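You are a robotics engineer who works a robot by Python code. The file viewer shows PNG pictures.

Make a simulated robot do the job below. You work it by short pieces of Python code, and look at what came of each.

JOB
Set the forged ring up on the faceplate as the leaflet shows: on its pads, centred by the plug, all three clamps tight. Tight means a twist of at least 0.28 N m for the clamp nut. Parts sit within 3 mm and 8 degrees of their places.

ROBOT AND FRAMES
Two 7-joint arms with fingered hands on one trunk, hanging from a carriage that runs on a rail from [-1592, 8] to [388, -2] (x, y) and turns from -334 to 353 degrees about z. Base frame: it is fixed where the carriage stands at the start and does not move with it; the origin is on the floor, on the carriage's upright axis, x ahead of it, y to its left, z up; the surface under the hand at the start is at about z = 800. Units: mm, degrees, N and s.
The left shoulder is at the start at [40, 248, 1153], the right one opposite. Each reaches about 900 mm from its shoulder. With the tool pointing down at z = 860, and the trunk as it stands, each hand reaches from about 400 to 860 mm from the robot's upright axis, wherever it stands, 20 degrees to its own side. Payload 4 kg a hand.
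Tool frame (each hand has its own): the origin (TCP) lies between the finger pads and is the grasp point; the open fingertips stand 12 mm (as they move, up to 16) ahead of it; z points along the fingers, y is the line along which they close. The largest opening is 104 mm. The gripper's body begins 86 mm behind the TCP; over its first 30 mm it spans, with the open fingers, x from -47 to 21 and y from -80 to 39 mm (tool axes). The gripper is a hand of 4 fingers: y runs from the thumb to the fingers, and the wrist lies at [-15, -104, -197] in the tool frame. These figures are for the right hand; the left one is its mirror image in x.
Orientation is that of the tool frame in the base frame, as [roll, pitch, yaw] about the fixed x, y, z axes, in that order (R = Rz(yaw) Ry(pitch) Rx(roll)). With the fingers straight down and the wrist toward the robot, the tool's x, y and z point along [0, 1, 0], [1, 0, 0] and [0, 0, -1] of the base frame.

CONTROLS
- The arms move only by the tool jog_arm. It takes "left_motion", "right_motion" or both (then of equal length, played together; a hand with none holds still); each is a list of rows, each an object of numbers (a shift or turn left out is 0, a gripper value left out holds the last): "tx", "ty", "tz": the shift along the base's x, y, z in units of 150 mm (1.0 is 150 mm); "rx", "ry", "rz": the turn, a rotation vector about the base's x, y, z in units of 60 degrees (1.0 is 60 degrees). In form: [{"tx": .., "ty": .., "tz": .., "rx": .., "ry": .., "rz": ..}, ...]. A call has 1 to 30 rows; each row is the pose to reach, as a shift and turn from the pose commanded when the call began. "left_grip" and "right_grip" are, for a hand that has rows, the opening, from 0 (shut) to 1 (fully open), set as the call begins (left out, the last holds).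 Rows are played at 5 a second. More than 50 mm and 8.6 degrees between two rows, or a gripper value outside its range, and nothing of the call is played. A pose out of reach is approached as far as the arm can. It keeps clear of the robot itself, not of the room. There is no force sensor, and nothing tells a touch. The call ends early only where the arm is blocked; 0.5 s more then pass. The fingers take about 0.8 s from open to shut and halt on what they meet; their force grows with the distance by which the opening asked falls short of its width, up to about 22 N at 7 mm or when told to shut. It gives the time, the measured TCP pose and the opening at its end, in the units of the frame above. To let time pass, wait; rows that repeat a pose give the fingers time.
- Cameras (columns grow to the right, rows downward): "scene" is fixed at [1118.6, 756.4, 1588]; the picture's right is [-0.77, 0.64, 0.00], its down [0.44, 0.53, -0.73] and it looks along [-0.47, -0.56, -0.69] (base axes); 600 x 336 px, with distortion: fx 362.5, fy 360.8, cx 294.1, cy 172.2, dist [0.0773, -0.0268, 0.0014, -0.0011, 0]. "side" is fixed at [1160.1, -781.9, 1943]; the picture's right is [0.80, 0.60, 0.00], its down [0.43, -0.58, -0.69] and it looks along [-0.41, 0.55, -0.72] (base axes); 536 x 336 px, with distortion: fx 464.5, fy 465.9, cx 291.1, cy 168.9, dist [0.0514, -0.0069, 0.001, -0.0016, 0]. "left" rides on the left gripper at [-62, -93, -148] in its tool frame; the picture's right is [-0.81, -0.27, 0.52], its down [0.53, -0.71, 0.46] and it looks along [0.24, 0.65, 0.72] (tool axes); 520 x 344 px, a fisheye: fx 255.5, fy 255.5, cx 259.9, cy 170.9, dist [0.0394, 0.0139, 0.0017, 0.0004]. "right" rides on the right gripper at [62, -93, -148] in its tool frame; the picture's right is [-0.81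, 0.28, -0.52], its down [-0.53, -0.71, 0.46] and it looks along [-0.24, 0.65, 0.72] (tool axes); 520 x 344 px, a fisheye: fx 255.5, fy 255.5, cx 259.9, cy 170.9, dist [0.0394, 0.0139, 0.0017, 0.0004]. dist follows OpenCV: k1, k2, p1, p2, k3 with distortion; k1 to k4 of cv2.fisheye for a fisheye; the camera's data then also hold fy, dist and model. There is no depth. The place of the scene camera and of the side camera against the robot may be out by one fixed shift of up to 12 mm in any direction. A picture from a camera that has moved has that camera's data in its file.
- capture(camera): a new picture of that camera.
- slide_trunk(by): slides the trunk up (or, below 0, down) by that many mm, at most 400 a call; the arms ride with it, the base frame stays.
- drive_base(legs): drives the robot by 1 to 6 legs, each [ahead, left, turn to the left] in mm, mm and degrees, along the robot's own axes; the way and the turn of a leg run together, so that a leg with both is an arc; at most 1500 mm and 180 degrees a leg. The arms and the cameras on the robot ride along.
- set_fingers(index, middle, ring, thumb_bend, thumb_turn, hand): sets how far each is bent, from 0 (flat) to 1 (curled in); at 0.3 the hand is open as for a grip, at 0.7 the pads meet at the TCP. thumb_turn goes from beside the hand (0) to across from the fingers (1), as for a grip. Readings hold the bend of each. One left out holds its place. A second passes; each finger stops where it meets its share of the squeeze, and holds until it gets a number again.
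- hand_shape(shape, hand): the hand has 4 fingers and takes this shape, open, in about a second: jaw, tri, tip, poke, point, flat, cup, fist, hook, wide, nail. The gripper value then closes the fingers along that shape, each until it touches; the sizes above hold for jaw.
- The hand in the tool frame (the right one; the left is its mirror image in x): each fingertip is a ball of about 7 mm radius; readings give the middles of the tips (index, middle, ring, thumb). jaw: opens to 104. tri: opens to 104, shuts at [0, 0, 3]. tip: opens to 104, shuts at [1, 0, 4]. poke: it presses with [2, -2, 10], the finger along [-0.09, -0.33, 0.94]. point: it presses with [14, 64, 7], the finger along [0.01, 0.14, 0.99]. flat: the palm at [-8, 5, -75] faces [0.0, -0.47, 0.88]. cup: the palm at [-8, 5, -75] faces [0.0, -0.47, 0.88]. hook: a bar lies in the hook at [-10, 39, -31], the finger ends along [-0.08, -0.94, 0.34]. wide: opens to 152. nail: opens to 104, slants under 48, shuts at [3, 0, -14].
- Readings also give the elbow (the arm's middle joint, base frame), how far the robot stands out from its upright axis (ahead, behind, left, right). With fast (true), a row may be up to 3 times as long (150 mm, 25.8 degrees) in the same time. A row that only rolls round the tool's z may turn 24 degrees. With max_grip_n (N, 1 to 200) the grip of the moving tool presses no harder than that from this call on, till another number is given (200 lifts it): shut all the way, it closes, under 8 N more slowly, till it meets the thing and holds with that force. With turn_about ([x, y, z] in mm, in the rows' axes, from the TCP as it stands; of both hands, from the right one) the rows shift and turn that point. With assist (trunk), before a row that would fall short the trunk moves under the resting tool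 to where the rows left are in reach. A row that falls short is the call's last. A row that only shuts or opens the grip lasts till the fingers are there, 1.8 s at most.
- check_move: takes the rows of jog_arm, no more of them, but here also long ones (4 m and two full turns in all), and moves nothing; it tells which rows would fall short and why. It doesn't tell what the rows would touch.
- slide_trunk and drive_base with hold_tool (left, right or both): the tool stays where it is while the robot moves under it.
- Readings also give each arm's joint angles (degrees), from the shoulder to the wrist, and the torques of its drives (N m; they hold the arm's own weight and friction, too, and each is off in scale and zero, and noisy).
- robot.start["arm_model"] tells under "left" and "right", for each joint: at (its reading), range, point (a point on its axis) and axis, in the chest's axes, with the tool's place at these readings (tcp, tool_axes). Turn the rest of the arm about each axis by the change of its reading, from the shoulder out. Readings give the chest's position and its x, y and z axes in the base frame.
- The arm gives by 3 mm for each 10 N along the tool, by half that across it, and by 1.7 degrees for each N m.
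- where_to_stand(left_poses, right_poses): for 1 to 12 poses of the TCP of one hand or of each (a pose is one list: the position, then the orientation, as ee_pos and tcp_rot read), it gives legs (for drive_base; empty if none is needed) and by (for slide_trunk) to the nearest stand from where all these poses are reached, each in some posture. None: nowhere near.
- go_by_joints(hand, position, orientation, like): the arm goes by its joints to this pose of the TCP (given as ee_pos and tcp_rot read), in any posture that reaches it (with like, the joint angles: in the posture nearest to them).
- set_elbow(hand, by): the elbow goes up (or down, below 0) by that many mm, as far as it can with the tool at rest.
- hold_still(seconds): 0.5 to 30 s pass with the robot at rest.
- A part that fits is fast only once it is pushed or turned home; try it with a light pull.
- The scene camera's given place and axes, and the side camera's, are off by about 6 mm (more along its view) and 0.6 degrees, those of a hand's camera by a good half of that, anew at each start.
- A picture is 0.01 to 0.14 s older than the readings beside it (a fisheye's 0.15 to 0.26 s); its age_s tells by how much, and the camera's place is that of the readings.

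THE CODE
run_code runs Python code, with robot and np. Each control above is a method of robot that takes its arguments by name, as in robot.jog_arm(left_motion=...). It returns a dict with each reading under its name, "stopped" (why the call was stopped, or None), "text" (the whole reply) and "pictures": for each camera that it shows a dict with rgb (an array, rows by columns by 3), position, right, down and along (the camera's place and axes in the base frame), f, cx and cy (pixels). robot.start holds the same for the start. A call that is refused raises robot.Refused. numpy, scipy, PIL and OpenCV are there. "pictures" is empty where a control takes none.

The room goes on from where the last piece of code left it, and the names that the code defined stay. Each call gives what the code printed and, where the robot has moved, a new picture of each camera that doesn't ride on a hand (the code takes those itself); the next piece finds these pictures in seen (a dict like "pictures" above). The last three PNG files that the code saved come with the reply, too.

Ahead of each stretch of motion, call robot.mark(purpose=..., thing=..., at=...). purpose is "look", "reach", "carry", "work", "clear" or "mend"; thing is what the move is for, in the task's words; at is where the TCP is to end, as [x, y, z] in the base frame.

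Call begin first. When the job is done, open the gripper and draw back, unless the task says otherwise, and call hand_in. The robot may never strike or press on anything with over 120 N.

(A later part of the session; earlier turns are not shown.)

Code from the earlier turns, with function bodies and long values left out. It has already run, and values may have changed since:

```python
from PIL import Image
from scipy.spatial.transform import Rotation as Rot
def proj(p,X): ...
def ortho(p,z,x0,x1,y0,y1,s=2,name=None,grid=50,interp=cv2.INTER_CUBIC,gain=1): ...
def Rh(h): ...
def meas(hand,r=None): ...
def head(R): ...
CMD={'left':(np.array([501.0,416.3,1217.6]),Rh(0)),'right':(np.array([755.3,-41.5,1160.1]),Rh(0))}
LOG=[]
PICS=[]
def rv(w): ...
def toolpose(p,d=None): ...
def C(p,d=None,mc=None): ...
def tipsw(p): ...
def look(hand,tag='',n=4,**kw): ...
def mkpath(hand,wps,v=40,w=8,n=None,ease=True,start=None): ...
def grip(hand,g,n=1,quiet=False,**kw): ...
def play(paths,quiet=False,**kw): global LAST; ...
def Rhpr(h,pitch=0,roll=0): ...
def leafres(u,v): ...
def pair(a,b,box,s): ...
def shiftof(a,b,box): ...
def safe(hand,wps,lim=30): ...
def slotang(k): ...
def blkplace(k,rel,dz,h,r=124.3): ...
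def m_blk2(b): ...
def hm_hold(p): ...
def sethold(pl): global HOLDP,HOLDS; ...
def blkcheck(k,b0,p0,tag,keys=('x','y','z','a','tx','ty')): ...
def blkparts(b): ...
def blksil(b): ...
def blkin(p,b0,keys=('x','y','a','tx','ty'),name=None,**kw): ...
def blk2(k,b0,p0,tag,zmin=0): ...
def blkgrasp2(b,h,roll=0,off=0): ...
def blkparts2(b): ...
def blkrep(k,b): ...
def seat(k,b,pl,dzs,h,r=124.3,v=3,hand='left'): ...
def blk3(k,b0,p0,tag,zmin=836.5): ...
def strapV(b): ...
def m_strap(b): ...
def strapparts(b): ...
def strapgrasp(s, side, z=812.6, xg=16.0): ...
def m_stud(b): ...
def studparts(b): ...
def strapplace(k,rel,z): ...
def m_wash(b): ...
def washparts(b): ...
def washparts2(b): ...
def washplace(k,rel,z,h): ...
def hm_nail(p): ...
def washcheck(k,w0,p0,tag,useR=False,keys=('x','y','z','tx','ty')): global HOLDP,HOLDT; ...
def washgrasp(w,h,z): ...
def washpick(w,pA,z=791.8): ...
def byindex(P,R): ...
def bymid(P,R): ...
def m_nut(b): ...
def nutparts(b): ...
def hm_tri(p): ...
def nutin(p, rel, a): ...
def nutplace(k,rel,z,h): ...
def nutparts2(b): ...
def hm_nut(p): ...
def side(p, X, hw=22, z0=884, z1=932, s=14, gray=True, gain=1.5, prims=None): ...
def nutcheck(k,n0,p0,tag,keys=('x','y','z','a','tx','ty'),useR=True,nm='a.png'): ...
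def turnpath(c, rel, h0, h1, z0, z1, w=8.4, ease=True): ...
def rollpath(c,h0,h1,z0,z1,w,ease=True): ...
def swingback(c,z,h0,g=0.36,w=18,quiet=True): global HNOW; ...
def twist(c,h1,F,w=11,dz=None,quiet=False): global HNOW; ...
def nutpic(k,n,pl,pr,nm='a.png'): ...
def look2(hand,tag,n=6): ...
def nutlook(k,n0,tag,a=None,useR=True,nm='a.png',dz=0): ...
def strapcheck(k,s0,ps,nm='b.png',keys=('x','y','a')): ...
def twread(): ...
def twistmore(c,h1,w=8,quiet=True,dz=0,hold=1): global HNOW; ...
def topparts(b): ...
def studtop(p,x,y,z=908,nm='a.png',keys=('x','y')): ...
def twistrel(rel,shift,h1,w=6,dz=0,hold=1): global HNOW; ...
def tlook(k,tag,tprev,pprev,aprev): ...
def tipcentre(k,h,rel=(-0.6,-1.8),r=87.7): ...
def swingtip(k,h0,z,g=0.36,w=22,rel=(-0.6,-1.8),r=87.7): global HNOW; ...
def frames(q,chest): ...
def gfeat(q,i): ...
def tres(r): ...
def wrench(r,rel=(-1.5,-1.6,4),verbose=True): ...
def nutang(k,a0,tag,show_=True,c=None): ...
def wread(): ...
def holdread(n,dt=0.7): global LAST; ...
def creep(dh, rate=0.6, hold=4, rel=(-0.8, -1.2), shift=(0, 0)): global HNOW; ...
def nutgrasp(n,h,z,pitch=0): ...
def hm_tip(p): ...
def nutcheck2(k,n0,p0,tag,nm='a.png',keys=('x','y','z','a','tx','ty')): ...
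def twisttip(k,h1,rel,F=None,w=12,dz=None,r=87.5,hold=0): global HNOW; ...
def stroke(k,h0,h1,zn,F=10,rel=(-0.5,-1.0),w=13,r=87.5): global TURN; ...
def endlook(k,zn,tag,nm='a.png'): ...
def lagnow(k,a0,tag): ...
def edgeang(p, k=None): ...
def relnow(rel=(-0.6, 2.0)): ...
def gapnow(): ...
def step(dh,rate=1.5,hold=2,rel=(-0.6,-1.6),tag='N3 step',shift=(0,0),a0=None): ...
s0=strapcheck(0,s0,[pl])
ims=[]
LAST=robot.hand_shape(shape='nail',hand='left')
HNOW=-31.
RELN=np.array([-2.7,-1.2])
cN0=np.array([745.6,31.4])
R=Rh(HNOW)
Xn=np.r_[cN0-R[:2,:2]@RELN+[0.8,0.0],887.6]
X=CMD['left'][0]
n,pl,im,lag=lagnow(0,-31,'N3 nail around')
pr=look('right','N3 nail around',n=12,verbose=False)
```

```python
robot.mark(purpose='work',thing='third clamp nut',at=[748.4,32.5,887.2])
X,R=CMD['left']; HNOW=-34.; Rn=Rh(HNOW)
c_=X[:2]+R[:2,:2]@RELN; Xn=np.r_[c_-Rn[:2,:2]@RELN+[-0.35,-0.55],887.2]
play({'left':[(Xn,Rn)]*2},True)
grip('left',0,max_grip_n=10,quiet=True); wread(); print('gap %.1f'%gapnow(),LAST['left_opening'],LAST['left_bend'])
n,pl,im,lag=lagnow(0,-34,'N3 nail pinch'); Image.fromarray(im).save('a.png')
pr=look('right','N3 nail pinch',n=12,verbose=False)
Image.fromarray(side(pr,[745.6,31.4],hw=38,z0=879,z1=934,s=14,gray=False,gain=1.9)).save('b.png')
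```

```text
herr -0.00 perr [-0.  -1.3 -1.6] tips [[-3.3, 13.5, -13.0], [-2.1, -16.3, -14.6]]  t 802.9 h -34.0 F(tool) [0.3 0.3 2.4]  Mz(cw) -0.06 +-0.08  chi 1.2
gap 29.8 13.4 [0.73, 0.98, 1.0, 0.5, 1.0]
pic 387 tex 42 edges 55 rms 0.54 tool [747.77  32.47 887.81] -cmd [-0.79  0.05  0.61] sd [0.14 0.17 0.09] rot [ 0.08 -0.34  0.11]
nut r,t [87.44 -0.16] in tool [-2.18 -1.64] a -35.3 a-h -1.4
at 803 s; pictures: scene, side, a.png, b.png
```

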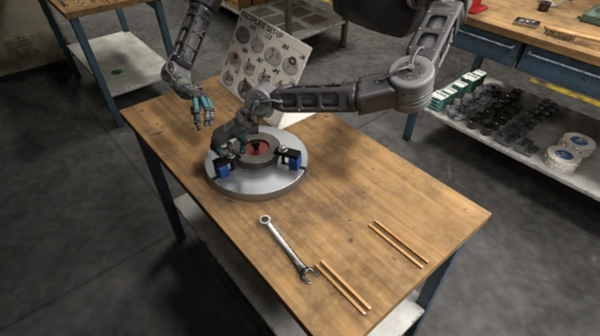

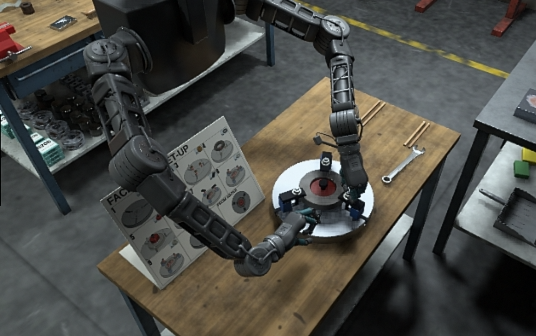

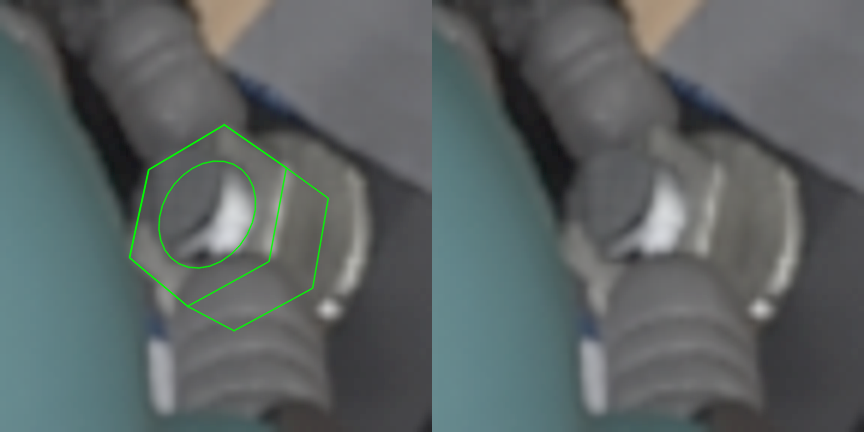

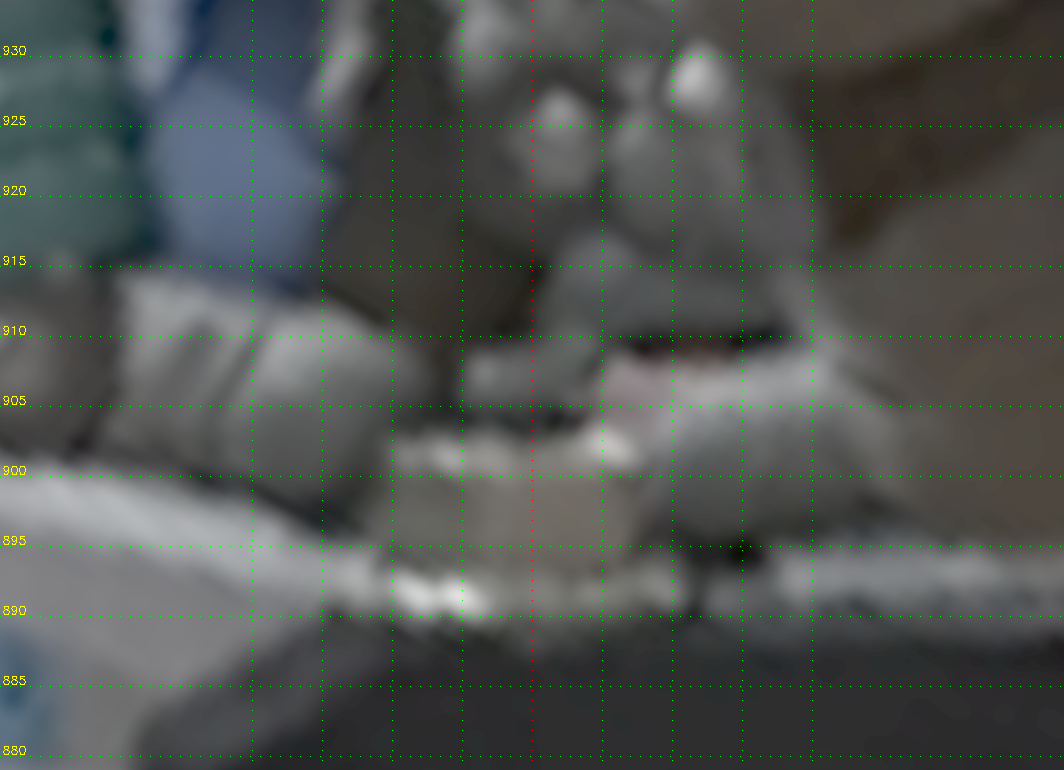

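```python
X,R=CMD['left']; piv=np.array([-3.3,13.5,-13.0]); P=[]
for s in (0.35,0.75,1,1):
    Rs=Rhpr(HNOW,4*s,0); P.append((X+R@piv-Rs@piv,Rs))
play({'left':P},True); wread()
play({'left':[CMD['left']]*3},True,left_grip=0,max_grip_n=200); wread()
W_=holdread(2,0.7); print('gap %.1f'%gapnow(),LAST['left_opening'],LAST['left_bend'])
n,pl,im,lag=lagnow(0,-34,'N3 nail full'); Image.fromarray(im).save('a.png')
pr=look('right','N3 nail full',n=12,verbose=False)
Image.fromarray(side(pr,[745.6,31.4],hw=38,z0=879,z1=934,s=14,gray=False,gain=1.9)).save('b.png'); print(tipsw(pl) if True else '')
```

```text
herr -0.10 perr [-0.3 -0.4 -0.7] tips [[-3.3, 13.5, -13.0], [-2.1, -16.3, -14.6]]  t 803.8 h -34.1 F(tool) [-0.1  2.2  5.2]  Mz(cw) -0.08 +-0.09  chi 2.0
herr -0.00 perr [-0.4 -0.3 -0.8] tips [[-3.3, 13.5, -13.0], [-2.1, -16.3, -14.6]]  t 804.5 h -34.0 F(tool) [0.1 1.8 5.1]  Mz(cw) 0.04 +-0.09  chi 0.5
herr -0.00 perr [-0.2 -0.4 -0.8] tips [[-3.3, 13.5, -13.0], [-2.1, -16.3, -14.6]]  t 805.2 h -34.0 F(tool) [0.1 2.2 5.4]  Mz(cw) -0.01 +-0.09  chi 0.6
herr -0.00 perr [-0.2 -0.4 -0.8] tips [[-3.3, 13.5, -13.0], [-2.1, -16.3, -14.6]]  t 805.9 h -34.0 F(tool) [0.1 2.5 5.9]  Mz(cw) 0.07 +-0.09  chi 1.5
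gap 29.8 12.8 [0.73, 1.0, 1.0, 0.5, 1.0]
pic 389 tex 41 edges 48 rms 0.59 tool [748.5   32.72 887.4 ] -cmd [-0.83  0.83  1.11] sd [0.14 0.14 0.08] rot [-0.1   0.35 -0.01]
nut r,t [87.71  0.56] in tool [-2.11 -1.93] a -28.0 a-h 6.0
[[757.15  22.99 901.27]
 [747.88  43.86 945.74]
 [756.55  59.64 952.16]
 [733.09  40.67 900.91]]
at 806 s; pictures: scene, side, a.png, b.png
```

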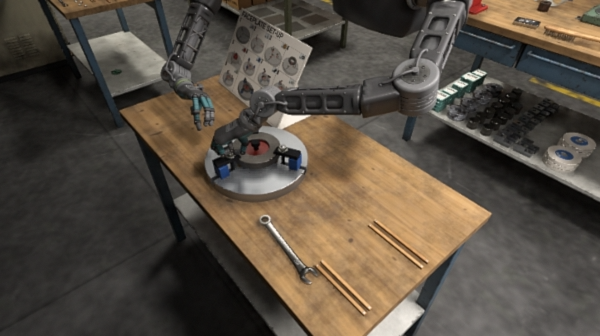

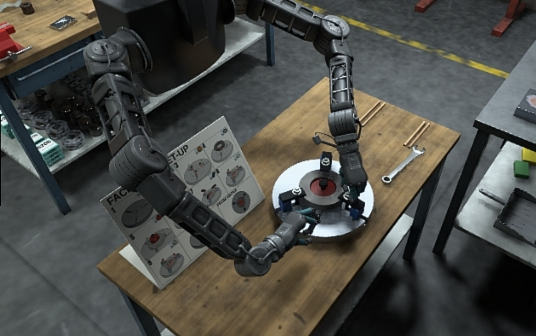

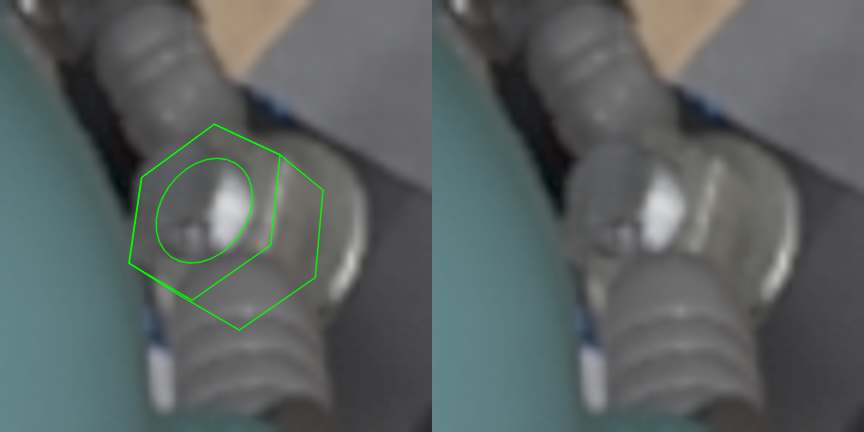

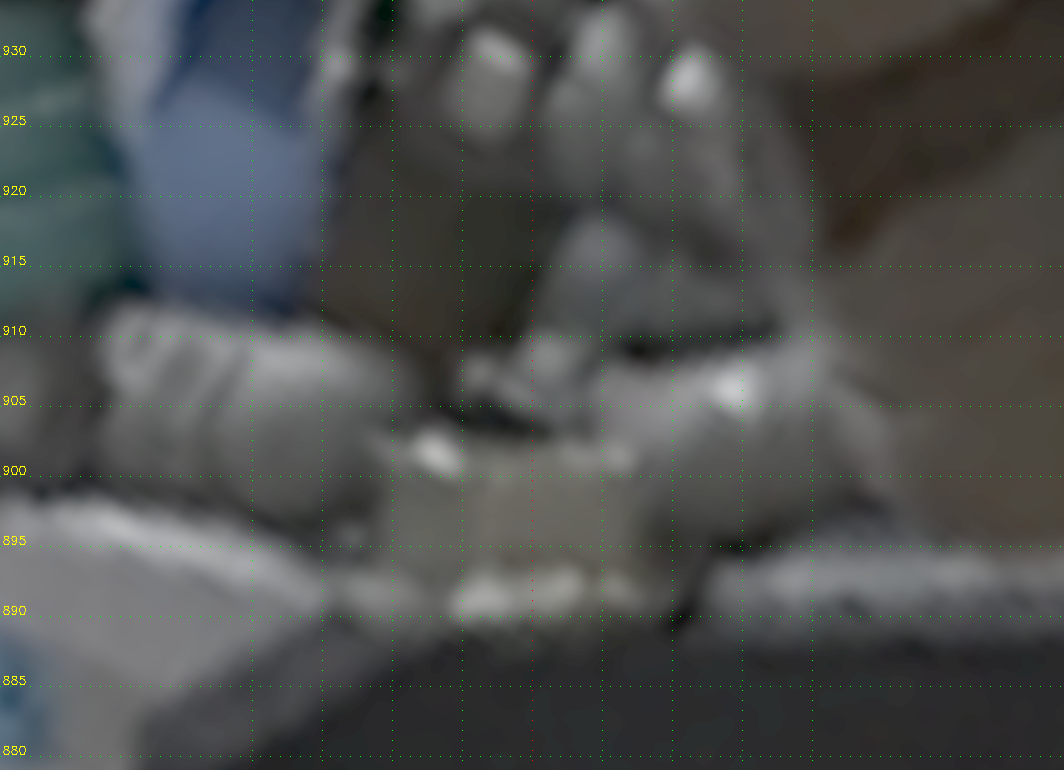

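```python
def creep2(dh,rate=1.5,hold=2,rel=(-2.4,-1.7,-14),shift=(0,0,0)):
    global HNOW
    X,R=CMD['left']; r3=np.array(rel,float); c=X+R@r3; n_=max(1,int(np.ceil(abs(dh)/rate))); P=[]
    for s in np.r_[np.arange(1,n_+1)/n_,np.ones(hold)]:
        Rs=rv([0,0,dh*s])@R; P.append((c+np.array(shift,float)*s-Rs@r3,Rs))
    play({'left':P},True); HNOW+=dh; return wread2()
def wread2():
    e=np.degrees(Rot.from_matrix(meas('left')[1]@CMD['left'][1].T).as_rotvec())
    print('herr %5.2f'%e[2],'perr',np.round(meas('left')[1].T@(meas('left')[0]-CMD['left'][0]),1),'tips',np.array(LAST['left_fingertips'])[[0,3]].tolist(),'gap %.1f'%gapnow(),LAST['left_opening'],end='  '); return wrench(LAST,rel=(-2.4,-1.7,-14))
def hold2(n,dt=0.7):
    global LAST
    out=[]
    for i in range(n):
        LAST=robot.hold_still(seconds=dt); LOG.append(dict(cmd=dict(CMD),r={k:v for k,v in LAST.items() if k!='pictures'},moved=['left'])); out.append(wread2())
    return np.array(out)
def topview(p,c=(745.3,31.5),z=902.7,hw=16,s=13):
    return ortho(C(p),z,c[0]-hw,c[0]+hw,c[1]-hw,c[1]+hw,s=s,grid=0,gain=1.4)
ims=[topview(PICS[384]),topview(pl)]
creep2(-8,shift=(0,0,0.8)); n,pl,im,lag=lagnow(0,-36,'N3 nail t1'); ims.append(topview(pl)); s0=strapcheck(0,s0,[pl])
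Image.fromarray(np.hstack(ims)).save('a.png')
```

```text
herr  0.30 perr [ 1.4 -2.1 -0.2] tips [[-3.3, 13.5, -13.0], [-3.8, -16.8, -15.9]] gap 30.3 12.4  t 807.6 h -41.7 F(tool) [-0.6  3.1  5.1]  Mz(cw) 0.12 +-0.10  chi 1.6
pic 391 tex 50 edges 54 rms 0.73 tool [749.27  32.98 887.09] -cmd [-0.1   1.59  0.  ] sd [0.16 0.09 0.15] rot [0.24 0.12 0.45]
nut r,t [88.02  0.06] in tool [-3.23 -1.47] a -27.1 a-h 14.4
x=745.74(0.06) y=31.06(0.08) a=-2.41(0.26) n 127 rms 0.60
strap 0 r,t [88.03 -0.67] yaw -2.1
at 808 s; pictures: scene, side, b.png, a.png
```

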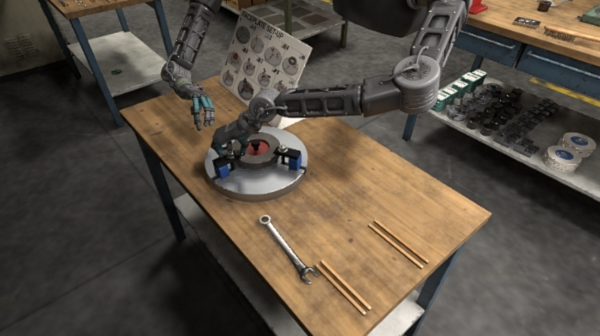

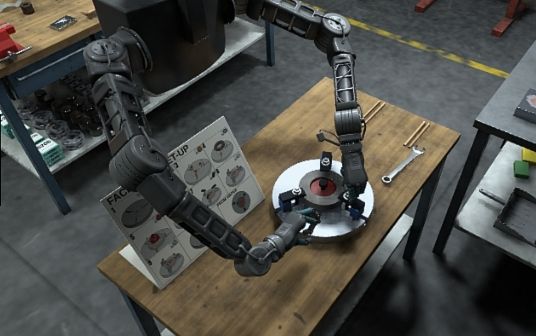

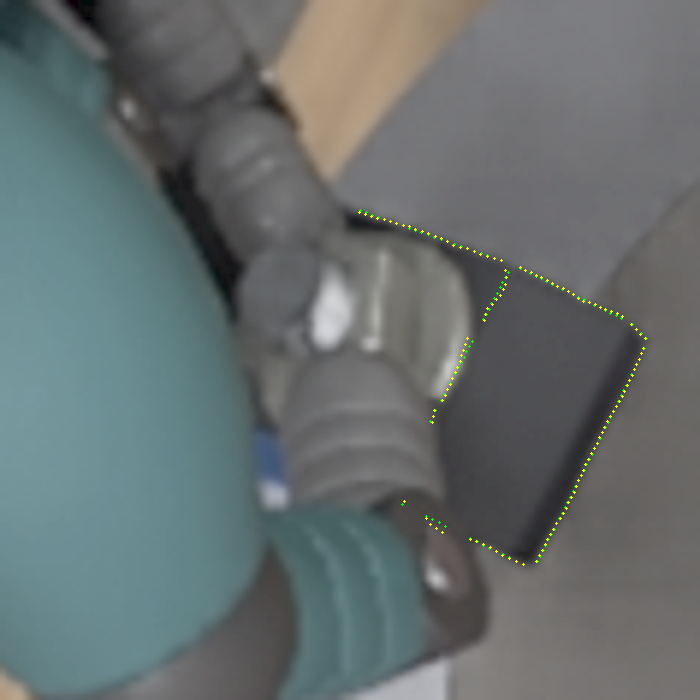

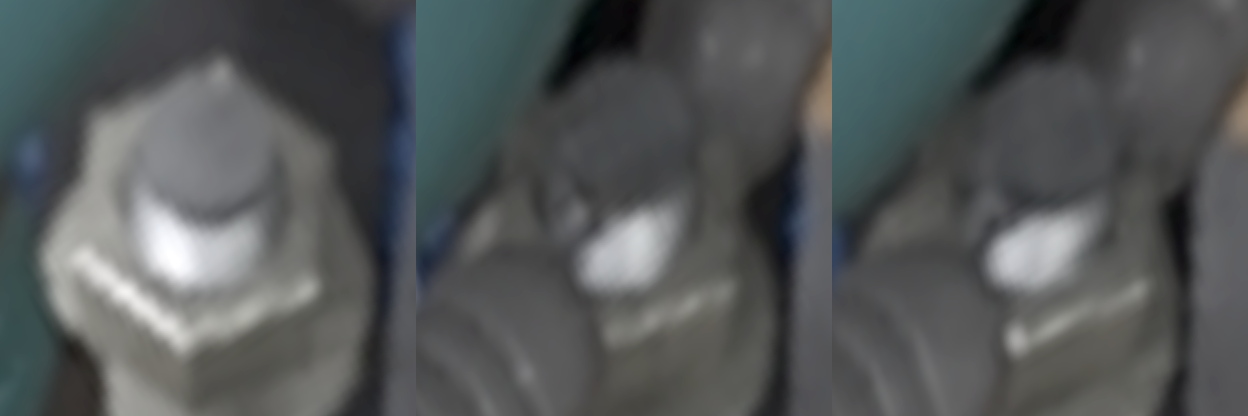

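```python
from scipy.ndimage import map_coordinates, gaussian_filter
def ridgeang(p,c=(745.3,31.5),a0=-36,span=25,z=902.5,half=4.0,verbose=True):
    # angle of the flat facing the camera, from the highlight on its top edge
    cp=C(p); g=p['rgb'].astype(float).mean(2); c=np.array(c); dcam=cp['position'][:2]-c; ac=np.degrees(np.arctan2(dcam[1],dcam[0]))
    out=[]
    for kf in range(6):
        an=a0+60*kf
        if abs((an-ac+180)%360-180)>62: continue
        best=[]
        for a in np.arange(an-span,an+span+.1,0.5):
            n_=np.array([np.cos(np.radians(a)),np.sin(np.radians(a))]); t_=np.array([-n_[1],n_[0]])
            ds=np.arange(6.5,11.6,0.1); ts=np.linspace(-half,half,17)
            Pw=c+ds[:,None,None]*n_+ts[None,:,None]*t_; Pw=np.c_[Pw.reshape(-1,2),np.full(Pw.shape[0]*Pw.shape[1],z)]
            uv=proj(cp,Pw); I=map_coordinates(g,[uv[:,1],uv[:,0]],order=3).reshape(len(ds),len(ts))
            rr=I[10:-10]-0.5*(I[:-20]+I[20:]); sc=np.sqrt(np.clip(rr,0,None)).mean(1)**2; j=sc.argmax(); best.append((sc[j],a-60*kf,ds[10+j]))
        b=max(best); out.append((round(b[0],1),b[1],round(b[2],1),kf))
    if verbose: print('pic',p['id'],'h %.1f'%head(toolpose(p)[1]),'ridges (score,a,dist,flat)',[tuple(float(v) for v in o) for o in out])
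    return out
for i,a0 in ((367,22),(372,-3),(378,-20),(381,-20),(382,-20),(384,-34),(385,-34),(387,-34),(389,-34),(391,-34)): ridgeang(PICS[i],a0=a0)
for i,a0 in ((323,-38),(324,-47),(325,-58),(326,-68),(327,-72),(328,-72),(329,-74),(330,-74),(333,-74),(334,-74),(335,-74),(336,-74),(337,-74)): ridgeang(PICS[i],c=(613.6,108.9),a0=a0)
creep2(-6); n,pl,im,lag=lagnow(0,-38,'N3 nail t2'); ims.append(topview(pl)); ridgeang(pl)
Image.fromarray(np.hstack(ims[-3:])).save('a.png')
```

```text
pic 367 h 19.9 ridges (score,a,dist,flat) [(27.8, 23.5, 8.9, 3.0), (26.1, 21.5, 8.2, 4.0)]
pic 372 h 21.8 ridges (score,a,dist,flat) [(28.2, -28.0, 10.5, 3.0), (24.1, 21.5, 7.5, 4.0)]
pic 378 h -28.1 ridges (score,a,dist,flat) [(60.9, -20.0, 8.6, 3.0), (19.8, -21.0, 8.7, 4.0)]
pic 381 h -27.5 ridges (score,a,dist,flat) [(4.0, 5.0, 9.2, 3.0), (12.8, -31.0, 8.6, 4.0)]
pic 382 h -34.1 ridges (score,a,dist,flat) [(8.0, 5.0, 9.4, 3.0), (12.8, -28.0, 8.5, 4.0)]
pic 384 h -34.5 ridges (score,a,dist,flat) [(71.8, -39.0, 9.0, 3.0), (31.7, -40.5, 8.6, 4.0)]
pic 385 h -31.1 ridges (score,a,dist,flat) [(71.8, -36.0, 9.0, 3.0), (34.0, -36.0, 9.2, 4.0)]
pic 387 h -33.9 ridges (score,a,dist,flat) [(4.2, -9.0, 9.0, 3.0), (30.9, -36.5, 9.2, 4.0)]
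pic 389 h -34.0 ridges (score,a,dist,flat) [(3.8, -9.0, 8.7, 3.0), (22.4, -35.5, 8.7, 4.0)]
pic 391 h -41.6 ridges (score,a,dist,flat) [(4.8, -27.5, 9.3, 3.0), (28.4, -37.0, 8.7, 4.0)]
pic 323 h -41.9 ridges (score,a,dist,flat) [(2.7, -13.0, 8.5, 3.0), (35.5, -35.0, 8.8, 4.0)]
pic 324 h -51.8 ridges (score,a,dist,flat) [(1.9, -22.0, 8.3, 3.0), (43.0, -43.0, 8.8, 4.0)]
pic 325 h -65.0 ridges (score,a,dist,flat) [(5.3, -33.0, 9.9, 3.0), (42.8, -57.5, 8.8, 4.0)]
pic 326 h -78.4 ridges (score,a,dist,flat) [(9.2, -43.5, 9.5, 3.0), (37.6, -60.5, 8.6, 4.0)]
pic 327 h -83.2 ridges (score,a,dist,flat) [(16.3, -47.0, 9.3, 3.0), (32.3, -65.5, 8.7, 4.0)]
pic 328 h -85.3 ridges (score,a,dist,flat) [(13.9, -47.0, 9.3, 3.0), (33.4, -65.5, 8.7, 4.0)]
pic 329 h -89.5 ridges (score,a,dist,flat) [(20.6, -49.0, 9.4, 3.0), (36.8, -71.0, 8.7, 4.0)]
pic 330 h -93.0 ridges (score,a,dist,flat) [(26.2, -53.5, 9.3, 3.0), (36.8, -70.0, 8.7, 4.0)]
pic 333 h -97.0 ridges (score,a,dist,flat) [(50.3, -73.5, 9.0, 3.0), (40.3, -73.0, 8.6, 4.0)]
pic 334 h -86.8 ridges (score,a,dist,flat) [(8.3, -49.5, 10.2, 3.0), (34.2, -71.0, 8.8, 4.0)]
pic 335 h -92.6 ridges (score,a,dist,flat) [(18.7, -49.0, 9.9, 3.0), (41.4, -75.0, 9.1, 4.0)]
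pic 336 h -93.0 ridges (score,a,dist,flat) [(20.2, -62.0, 9.9, 3.0), (34.7, -73.5, 9.1, 4.0)]
pic 337 h -93.6 ridges (score,a,dist,flat) [(49.0, -73.0, 9.1, 3.0), (35.8, -75.0, 8.8, 4.0)]
herr  0.30 perr [ 1.3 -2.2 -0.5] tips [[-3.3, 13.5, -13.0], [-4.9, -15.5, -15.3]] gap 29.0 12.3  t 808.9 h -47.7 F(tool) [-0.   1.7  4.3]  Mz(cw) 0.24 +-0.10  chi 1.0
pic 392 tex 69 edges 40 rms 0.63 tool [749.18  32.54 887.54] -cmd [-0.16  1.53  0.45] sd [0.19 0.09 0.16] rot [0.38 0.11 0.54]
nut r,t [88.04 -0.29] in tool [-3.26 -1.16] a -30.5 a-h 16.9
pic 392 h -47.5 ridges (score,a,dist,flat) [(6.4, -30.0, 9.5, 3.0), (29.9, -44.5, 8.8, 4.0)]
at 809 s; pictures: scene, side, a.png
```

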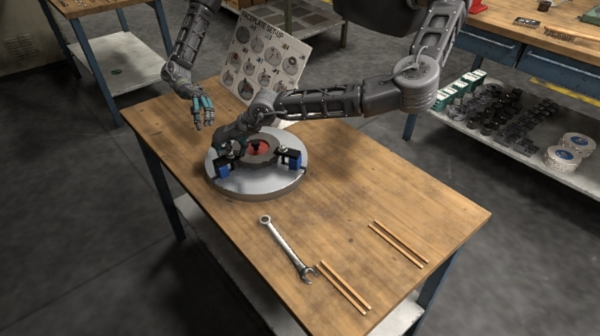

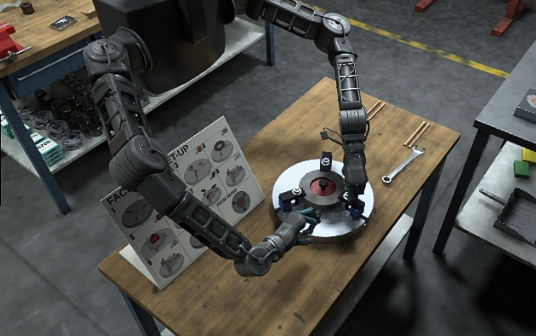

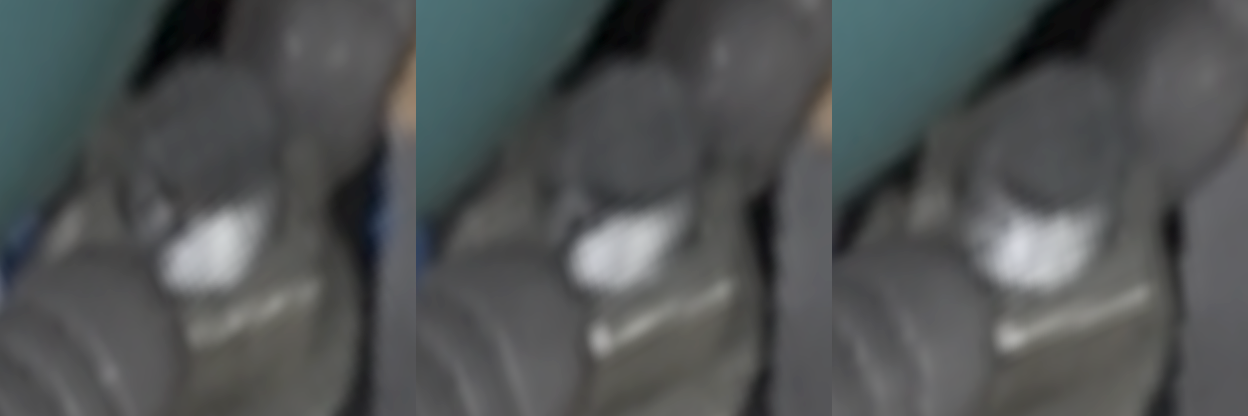

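```python
A0=-45
for i in range(2):
    creep2(-7,rate=1.2,hold=3); n,pl,im,lag=lagnow(0,A0,'N3 nail t'); ims.append(topview(pl)); o=ridgeang(pl,a0=A0-5,span=15); A0=max(o)[1]; s0=strapcheck(0,s0,[pl])
    if gapnow()<26.5 or A0-HNOW>15 or abs(s0['a'])>5: break
Image.fromarray(np.hstack(ims[-3:])).save('a.png')
```

```text
herr  0.40 perr [-0.1 -1.5 -1.2] tips [[-3.3, 13.5, -13.0], [-4.9, -15.5, -15.3]] gap 29.0 12.2  t 810.8 h -54.6 F(tool) [0.7 3.6 5. ]  Mz(cw) 0.25 +-0.10  chi 1.0
pic 393 tex 85 edges 50 rms 0.62 tool [749.35  31.92 887.24] -cmd [0.08 1.33 0.16] sd [0.17 0.09 0.14] rot [0.09 0.5  0.39]
nut r,t [87.9   0.37] in tool [-2.98 -1.95] a -39.9 a-h 14.7
pic 393 h -54.6 ridges (score,a,dist,flat) [(4.9, -38.5, 9.6, 3.0), (27.2, -48.5, 8.7, 4.0)]
x=745.73(0.06) y=30.90(0.08) a=-3.07(0.28) n 135 rms 0.62
strap 0 r,t [88.02 -0.83] yaw -2.8
herr  0.40 perr [ 0.1  0.1 -1.3] tips [[-4.0, 13.4, -13.0], [-3.9, -15.7, -15.1]] gap 29.1 12.2  t 812.9 h -61.6 F(tool) [0.5 3.4 4.1]  Mz(cw) 0.36 +-0.10  chi 1.8
pic 394 tex 84 edges 48 rms 0.54 tool [749.73  30.78 887.07] -cmd [ 0.58  0.61 -0.02] sd [0.15 0.09 0.13] rot [0.07 0.24 0.45]
nut r,t [88.13  0.37] in tool [-2.81 -2.61] a -51.9 a-h 9.6
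pic 394 h -61.5 ridges (score,a,dist,flat) [(11.1, -46.5, 8.9, 3.0), (59.8, -50.0, 8.2, 4.0)]
x=746.16(0.06) y=30.68(0.10) a=-3.36(0.35) n 134 rms 0.76
strap 0 r,t [88.45 -1.04] yaw -3.1
at 813 s; pictures: scene, side, b.png, a.png
```

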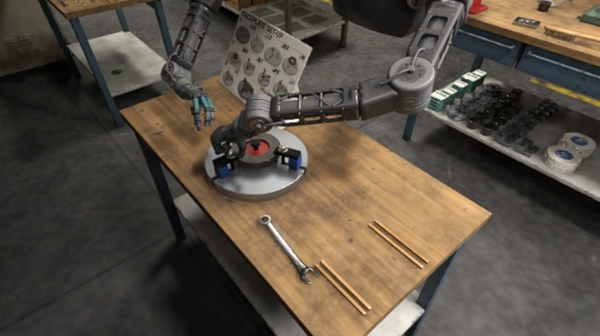

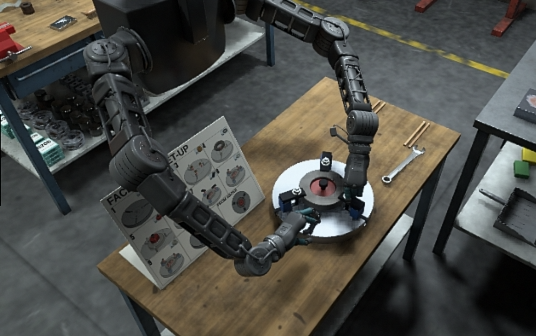

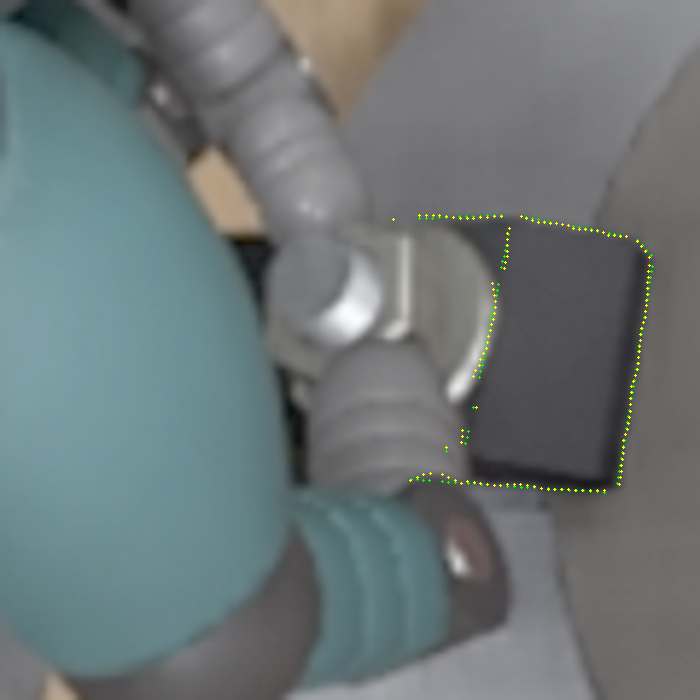

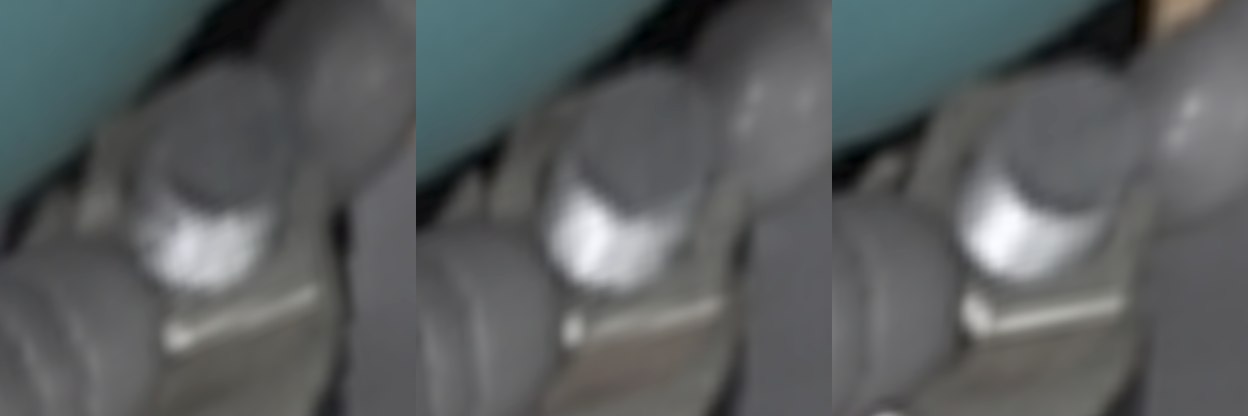

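```python
creep2(-4,rate=0.8,hold=3,shift=(0,0,1.0)); W_=hold2(3,0.6); print('mean Mz',-W_[:,5].mean())
n,pl,im,lag=lagnow(0,A0,'N3 nail t'); ims.append(topview(pl)); o=ridgeang(pl,a0=A0-3,span=15); A0=max(o)[1]; s0=strapcheck(0,s0,[pl])
Image.fromarray(np.hstack(ims[-3:])).save('a.png')
```

```text
herr  0.50 perr [ 0.5 -2.1  1.2] tips [[-3.4, 13.8, -13.1], [-2.9, -16.6, -13.5]] gap 30.4 12.3  t 814.6 h -65.5 F(tool) [0.  1.9 3.3]  Mz(cw) 0.40 +-0.10  chi 1.4
herr  0.60 perr [ 0.5 -2.1  1.2] tips [[-3.4, 13.8, -13.1], [-2.9, -16.6, -13.5]] gap 30.4 12.3  t 815.2 h -65.4 F(tool) [-0.2  1.8  3.1]  Mz(cw) 0.36 +-0.10  chi 0.7
herr  0.60 perr [ 0.5 -2.1  1.2] tips [[-3.4, 13.8, -13.1], [-2.9, -16.6, -13.5]] gap 30.4 12.3  t 815.8 h -65.4 F(tool) [-0.2  2.4  4.1]  Mz(cw) 0.43 +-0.10  chi 0.8
herr  0.60 perr [ 0.5 -2.1  1.2] tips [[-3.4, 13.8, -13.1], [-2.9, -16.6, -13.5]] gap 30.4 12.3  t 816.4 h -65.4 F(tool) [-0.3  1.4  2.9]  Mz(cw) 0.38 +-0.10  chi 1.2
mean Mz 0.3917999024011167
pic 395 tex 77 edges 54 rms 0.54 tool [748.9   30.37 887.25] -cmd [-0.15  0.44 -0.84] sd [0.15 0.09 0.12] rot [0.2  0.28 0.42]
nut r,t [88.15  0.42] in tool [-2.05 -2.49] a -55.4 a-h 10.2
pic 395 h -65.6 ridges (score,a,dist,flat) [(13.5, -48.0, 9.2, 3.0), (20.5, -53.5, 8.1, 4.0)]
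x=746.02(0.06) y=30.80(0.11) a=-3.43(0.36) n 126 rms 0.77
strap 0 r,t [88.31 -0.92] yaw -3.2
at 816 s; pictures: scene, side, b.png, a.png
```

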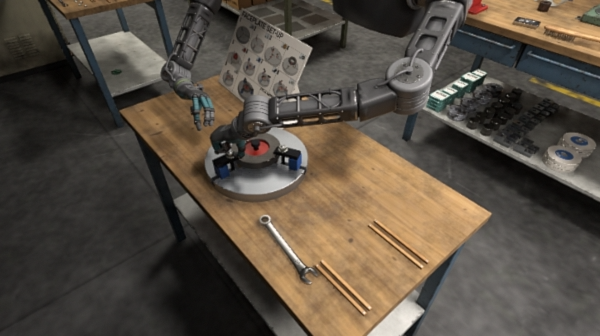

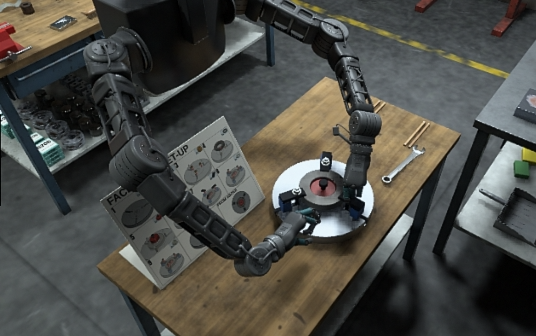

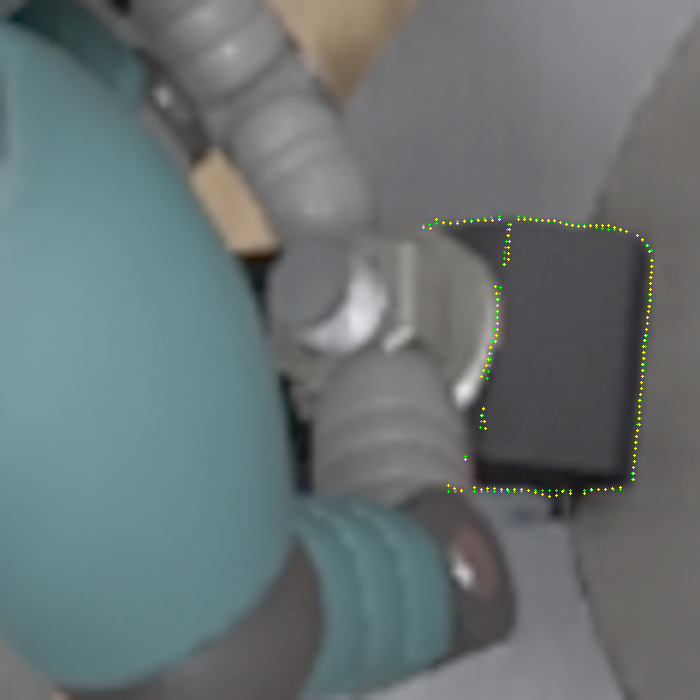

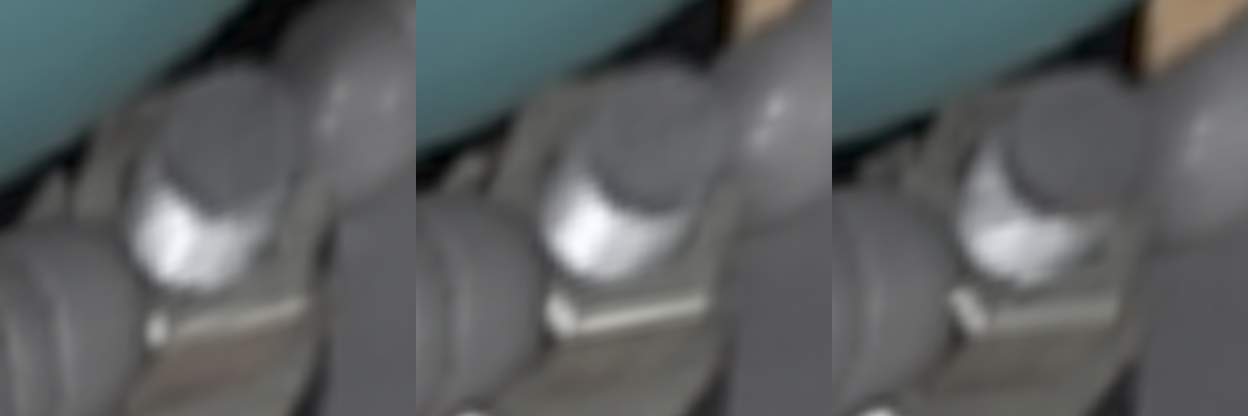

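```python
creep2(-4,rate=0.8,hold=3); W_=hold2(2,0.6); print('mean Mz',-W_[:,5].mean())
n,pl,im,lag=lagnow(0,A0,'N3 nail t'); ims.append(topview(pl)); o=ridgeang(pl,a0=A0-3,span=15); s0=strapcheck(0,s0,[pl])
Image.fromarray(np.hstack(ims[-3:])).save('a.png')
```

```text
herr  0.60 perr [ 0.2 -2.   1.1] tips [[-3.4, 13.8, -13.1], [-2.9, -16.6, -13.5]] gap 30.4 12.3  t 818.1 h -69.4 F(tool) [-0.2  3.3  4.1]  Mz(cw) 0.32 +-0.10  chi 0.8
herr  0.60 perr [ 0.2 -2.   1.1] tips [[-3.4, 13.8, -13.1], [-2.9, -16.6, -13.5]] gap 30.4 12.3  t 818.7 h -69.4 F(tool) [-0.3  3.   3. ]  Mz(cw) 0.40 +-0.10  chi 0.7
herr  0.60 perr [ 0.2 -2.   1.1] tips [[-3.4, 13.8, -13.1], [-2.9, -16.6, -13.5]] gap 30.4 12.3  t 819.3 h -69.4 F(tool) [-0.2  2.6  3.5]  Mz(cw) 0.31 +-0.10  chi 0.8
mean Mz 0.3537695236958982
pic 396 tex 67 edges 58 rms 0.59 tool [748.72  30.02 887.29] -cmd [-0.23  0.31 -0.8 ] sd [0.14 0.09 0.12] rot [0.06 0.05 0.63]
nut r,t [88.08  0.31] in tool [-2.02 -2.52] a -58.0 a-h 11.4
pic 396 h -69.4 ridges (score,a,dist,flat) [(12.4, -52.5, 9.1, 3.0), (32.3, -56.0, 8.2, 4.0)]
x=746.05(0.06) y=30.89(0.11) a=-3.61(0.35) n 127 rms 0.77
strap 0 r,t [88.33 -0.83] yaw -3.3
at 819 s; pictures: scene, side, b.png, a.png
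```

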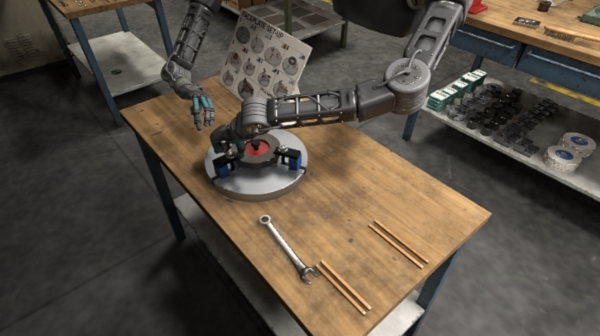

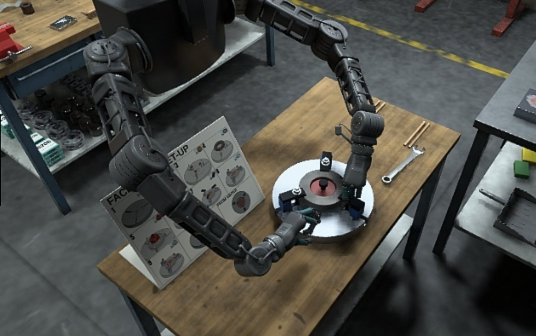

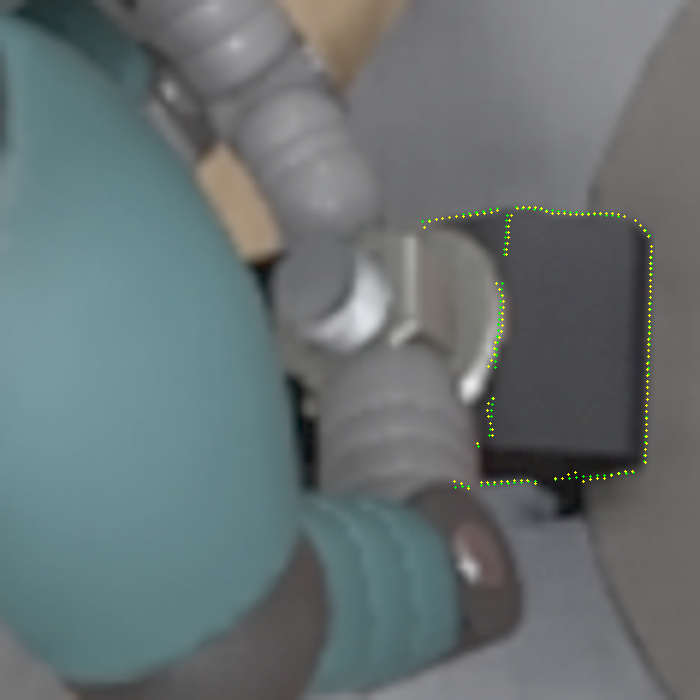

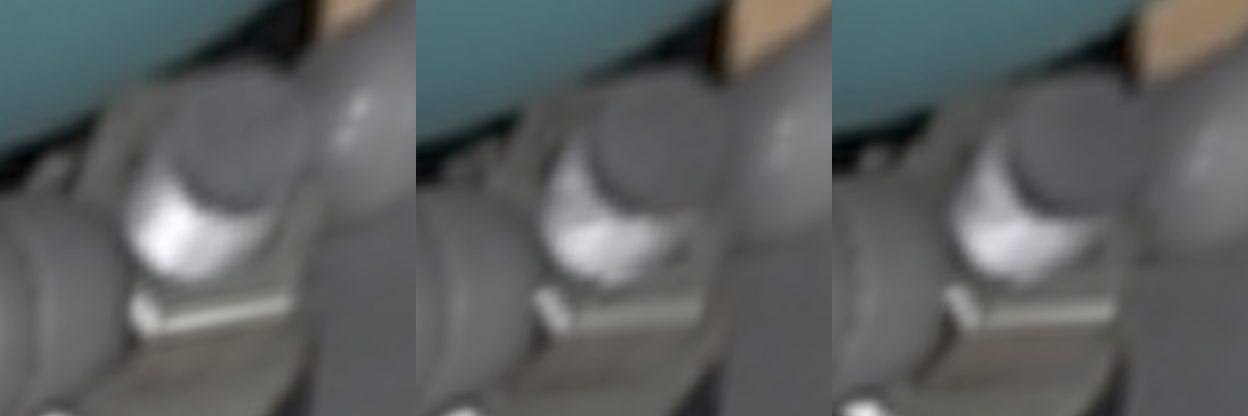

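```python
A0=-57
for i in range(2):
    creep2(-4,rate=0.8,hold=3); 
    n,pl,im,lag=lagnow(0,A0,'N3 nail t'); ims.append(topview(pl)); o=ridgeang(pl,a0=A0-2,span=12); A0=max(o)[1]; s0=strapcheck(0,s0,[pl])
    if gapnow()<27 or A0-HNOW>15: break
W_=hold2(2,0.6); print('mean Mz',-W_[:,5].mean())
Image.fromarray(np.hstack(ims[-3:])).save('a.png')
```

```text
herr  0.60 perr [-0.3 -0.1 -0.5] tips [[-3.4, 13.8, -13.1], [-2.9, -16.6, -13.5]] gap 30.4 12.4  t 821.0 h -73.4 F(tool) [-0.1  2.2  3.4]  Mz(cw) 0.44 +-0.10  chi 1.6
pic 397 tex 63 edges 60 rms 0.61 tool [748.12  29.92 887.74] -cmd [-0.7   0.43 -0.35] sd [0.1  0.1  0.11] rot [0.12 0.04 0.59]
nut r,t [87.99  0.28] in tool [-1.72 -2.34] a -64.1 a-h 9.3
pic 397 h -73.4 ridges (score,a,dist,flat) [(16.3, -50.5, 9.5, 3.0), (38.8, -59.5, 8.4, 4.0)]
x=745.86(0.06) y=30.97(0.11) a=-3.27(0.35) n 125 rms 0.76
strap 0 r,t [88.15 -0.75] yaw -3.0
herr  0.50 perr [-1.3  0.4 -1.1] tips [[-3.6, 14.1, -12.2], [-2.9, -16.6, -13.5]] gap 30.7 12.4  t 822.7 h -77.5 F(tool) [4.4 2.6 4.5]  Mz(cw) 0.33 +-0.10  chi 1.2
pic 398 tex 50 edges 64 rms 0.63 tool [746.93  29.41 887.85] -cmd [-1.75  0.13 -0.24] sd [0.12 0.12 0.12] rot [ 0.18 -0.01  0.51]
nut r,t [87.84 -0.11] in tool [-0.86 -2.11] a -66.2 a-h 11.3
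pic 398 h -77.5 ridges (score,a,dist,flat) [(17.4, -51.0, 9.4, 3.0), (28.2, -59.5, 8.4, 4.0)]
x=745.90(0.05) y=31.03(0.10) a=-2.86(0.33) n 128 rms 0.75
strap 0 r,t [88.19 -0.69] yaw -2.6
herr  0.50 perr [-1.3  0.4 -1.1] tips [[-3.6, 14.1, -12.2], [-2.9, -16.6, -13.5]] gap 30.7 12.4  t 823.3 h -77.5 F(tool) [4.1 2.4 4.9]  Mz(cw) 0.27 +-0.10  chi 0.9
herr  0.50 perr [-1.3  0.4 -1.1] tips [[-3.6, 14.1, -12.2], [-2.9, -16.6, -13.5]] gap 30.7 12.4  t 823.9 h -77.5 F(tool) [4.5 2.7 5.5]  Mz(cw) 0.34 +-0.10  chi 0.8
mean Mz 0.30270104287196825
at 824 s; pictures: scene, side, b.png, a.png
```

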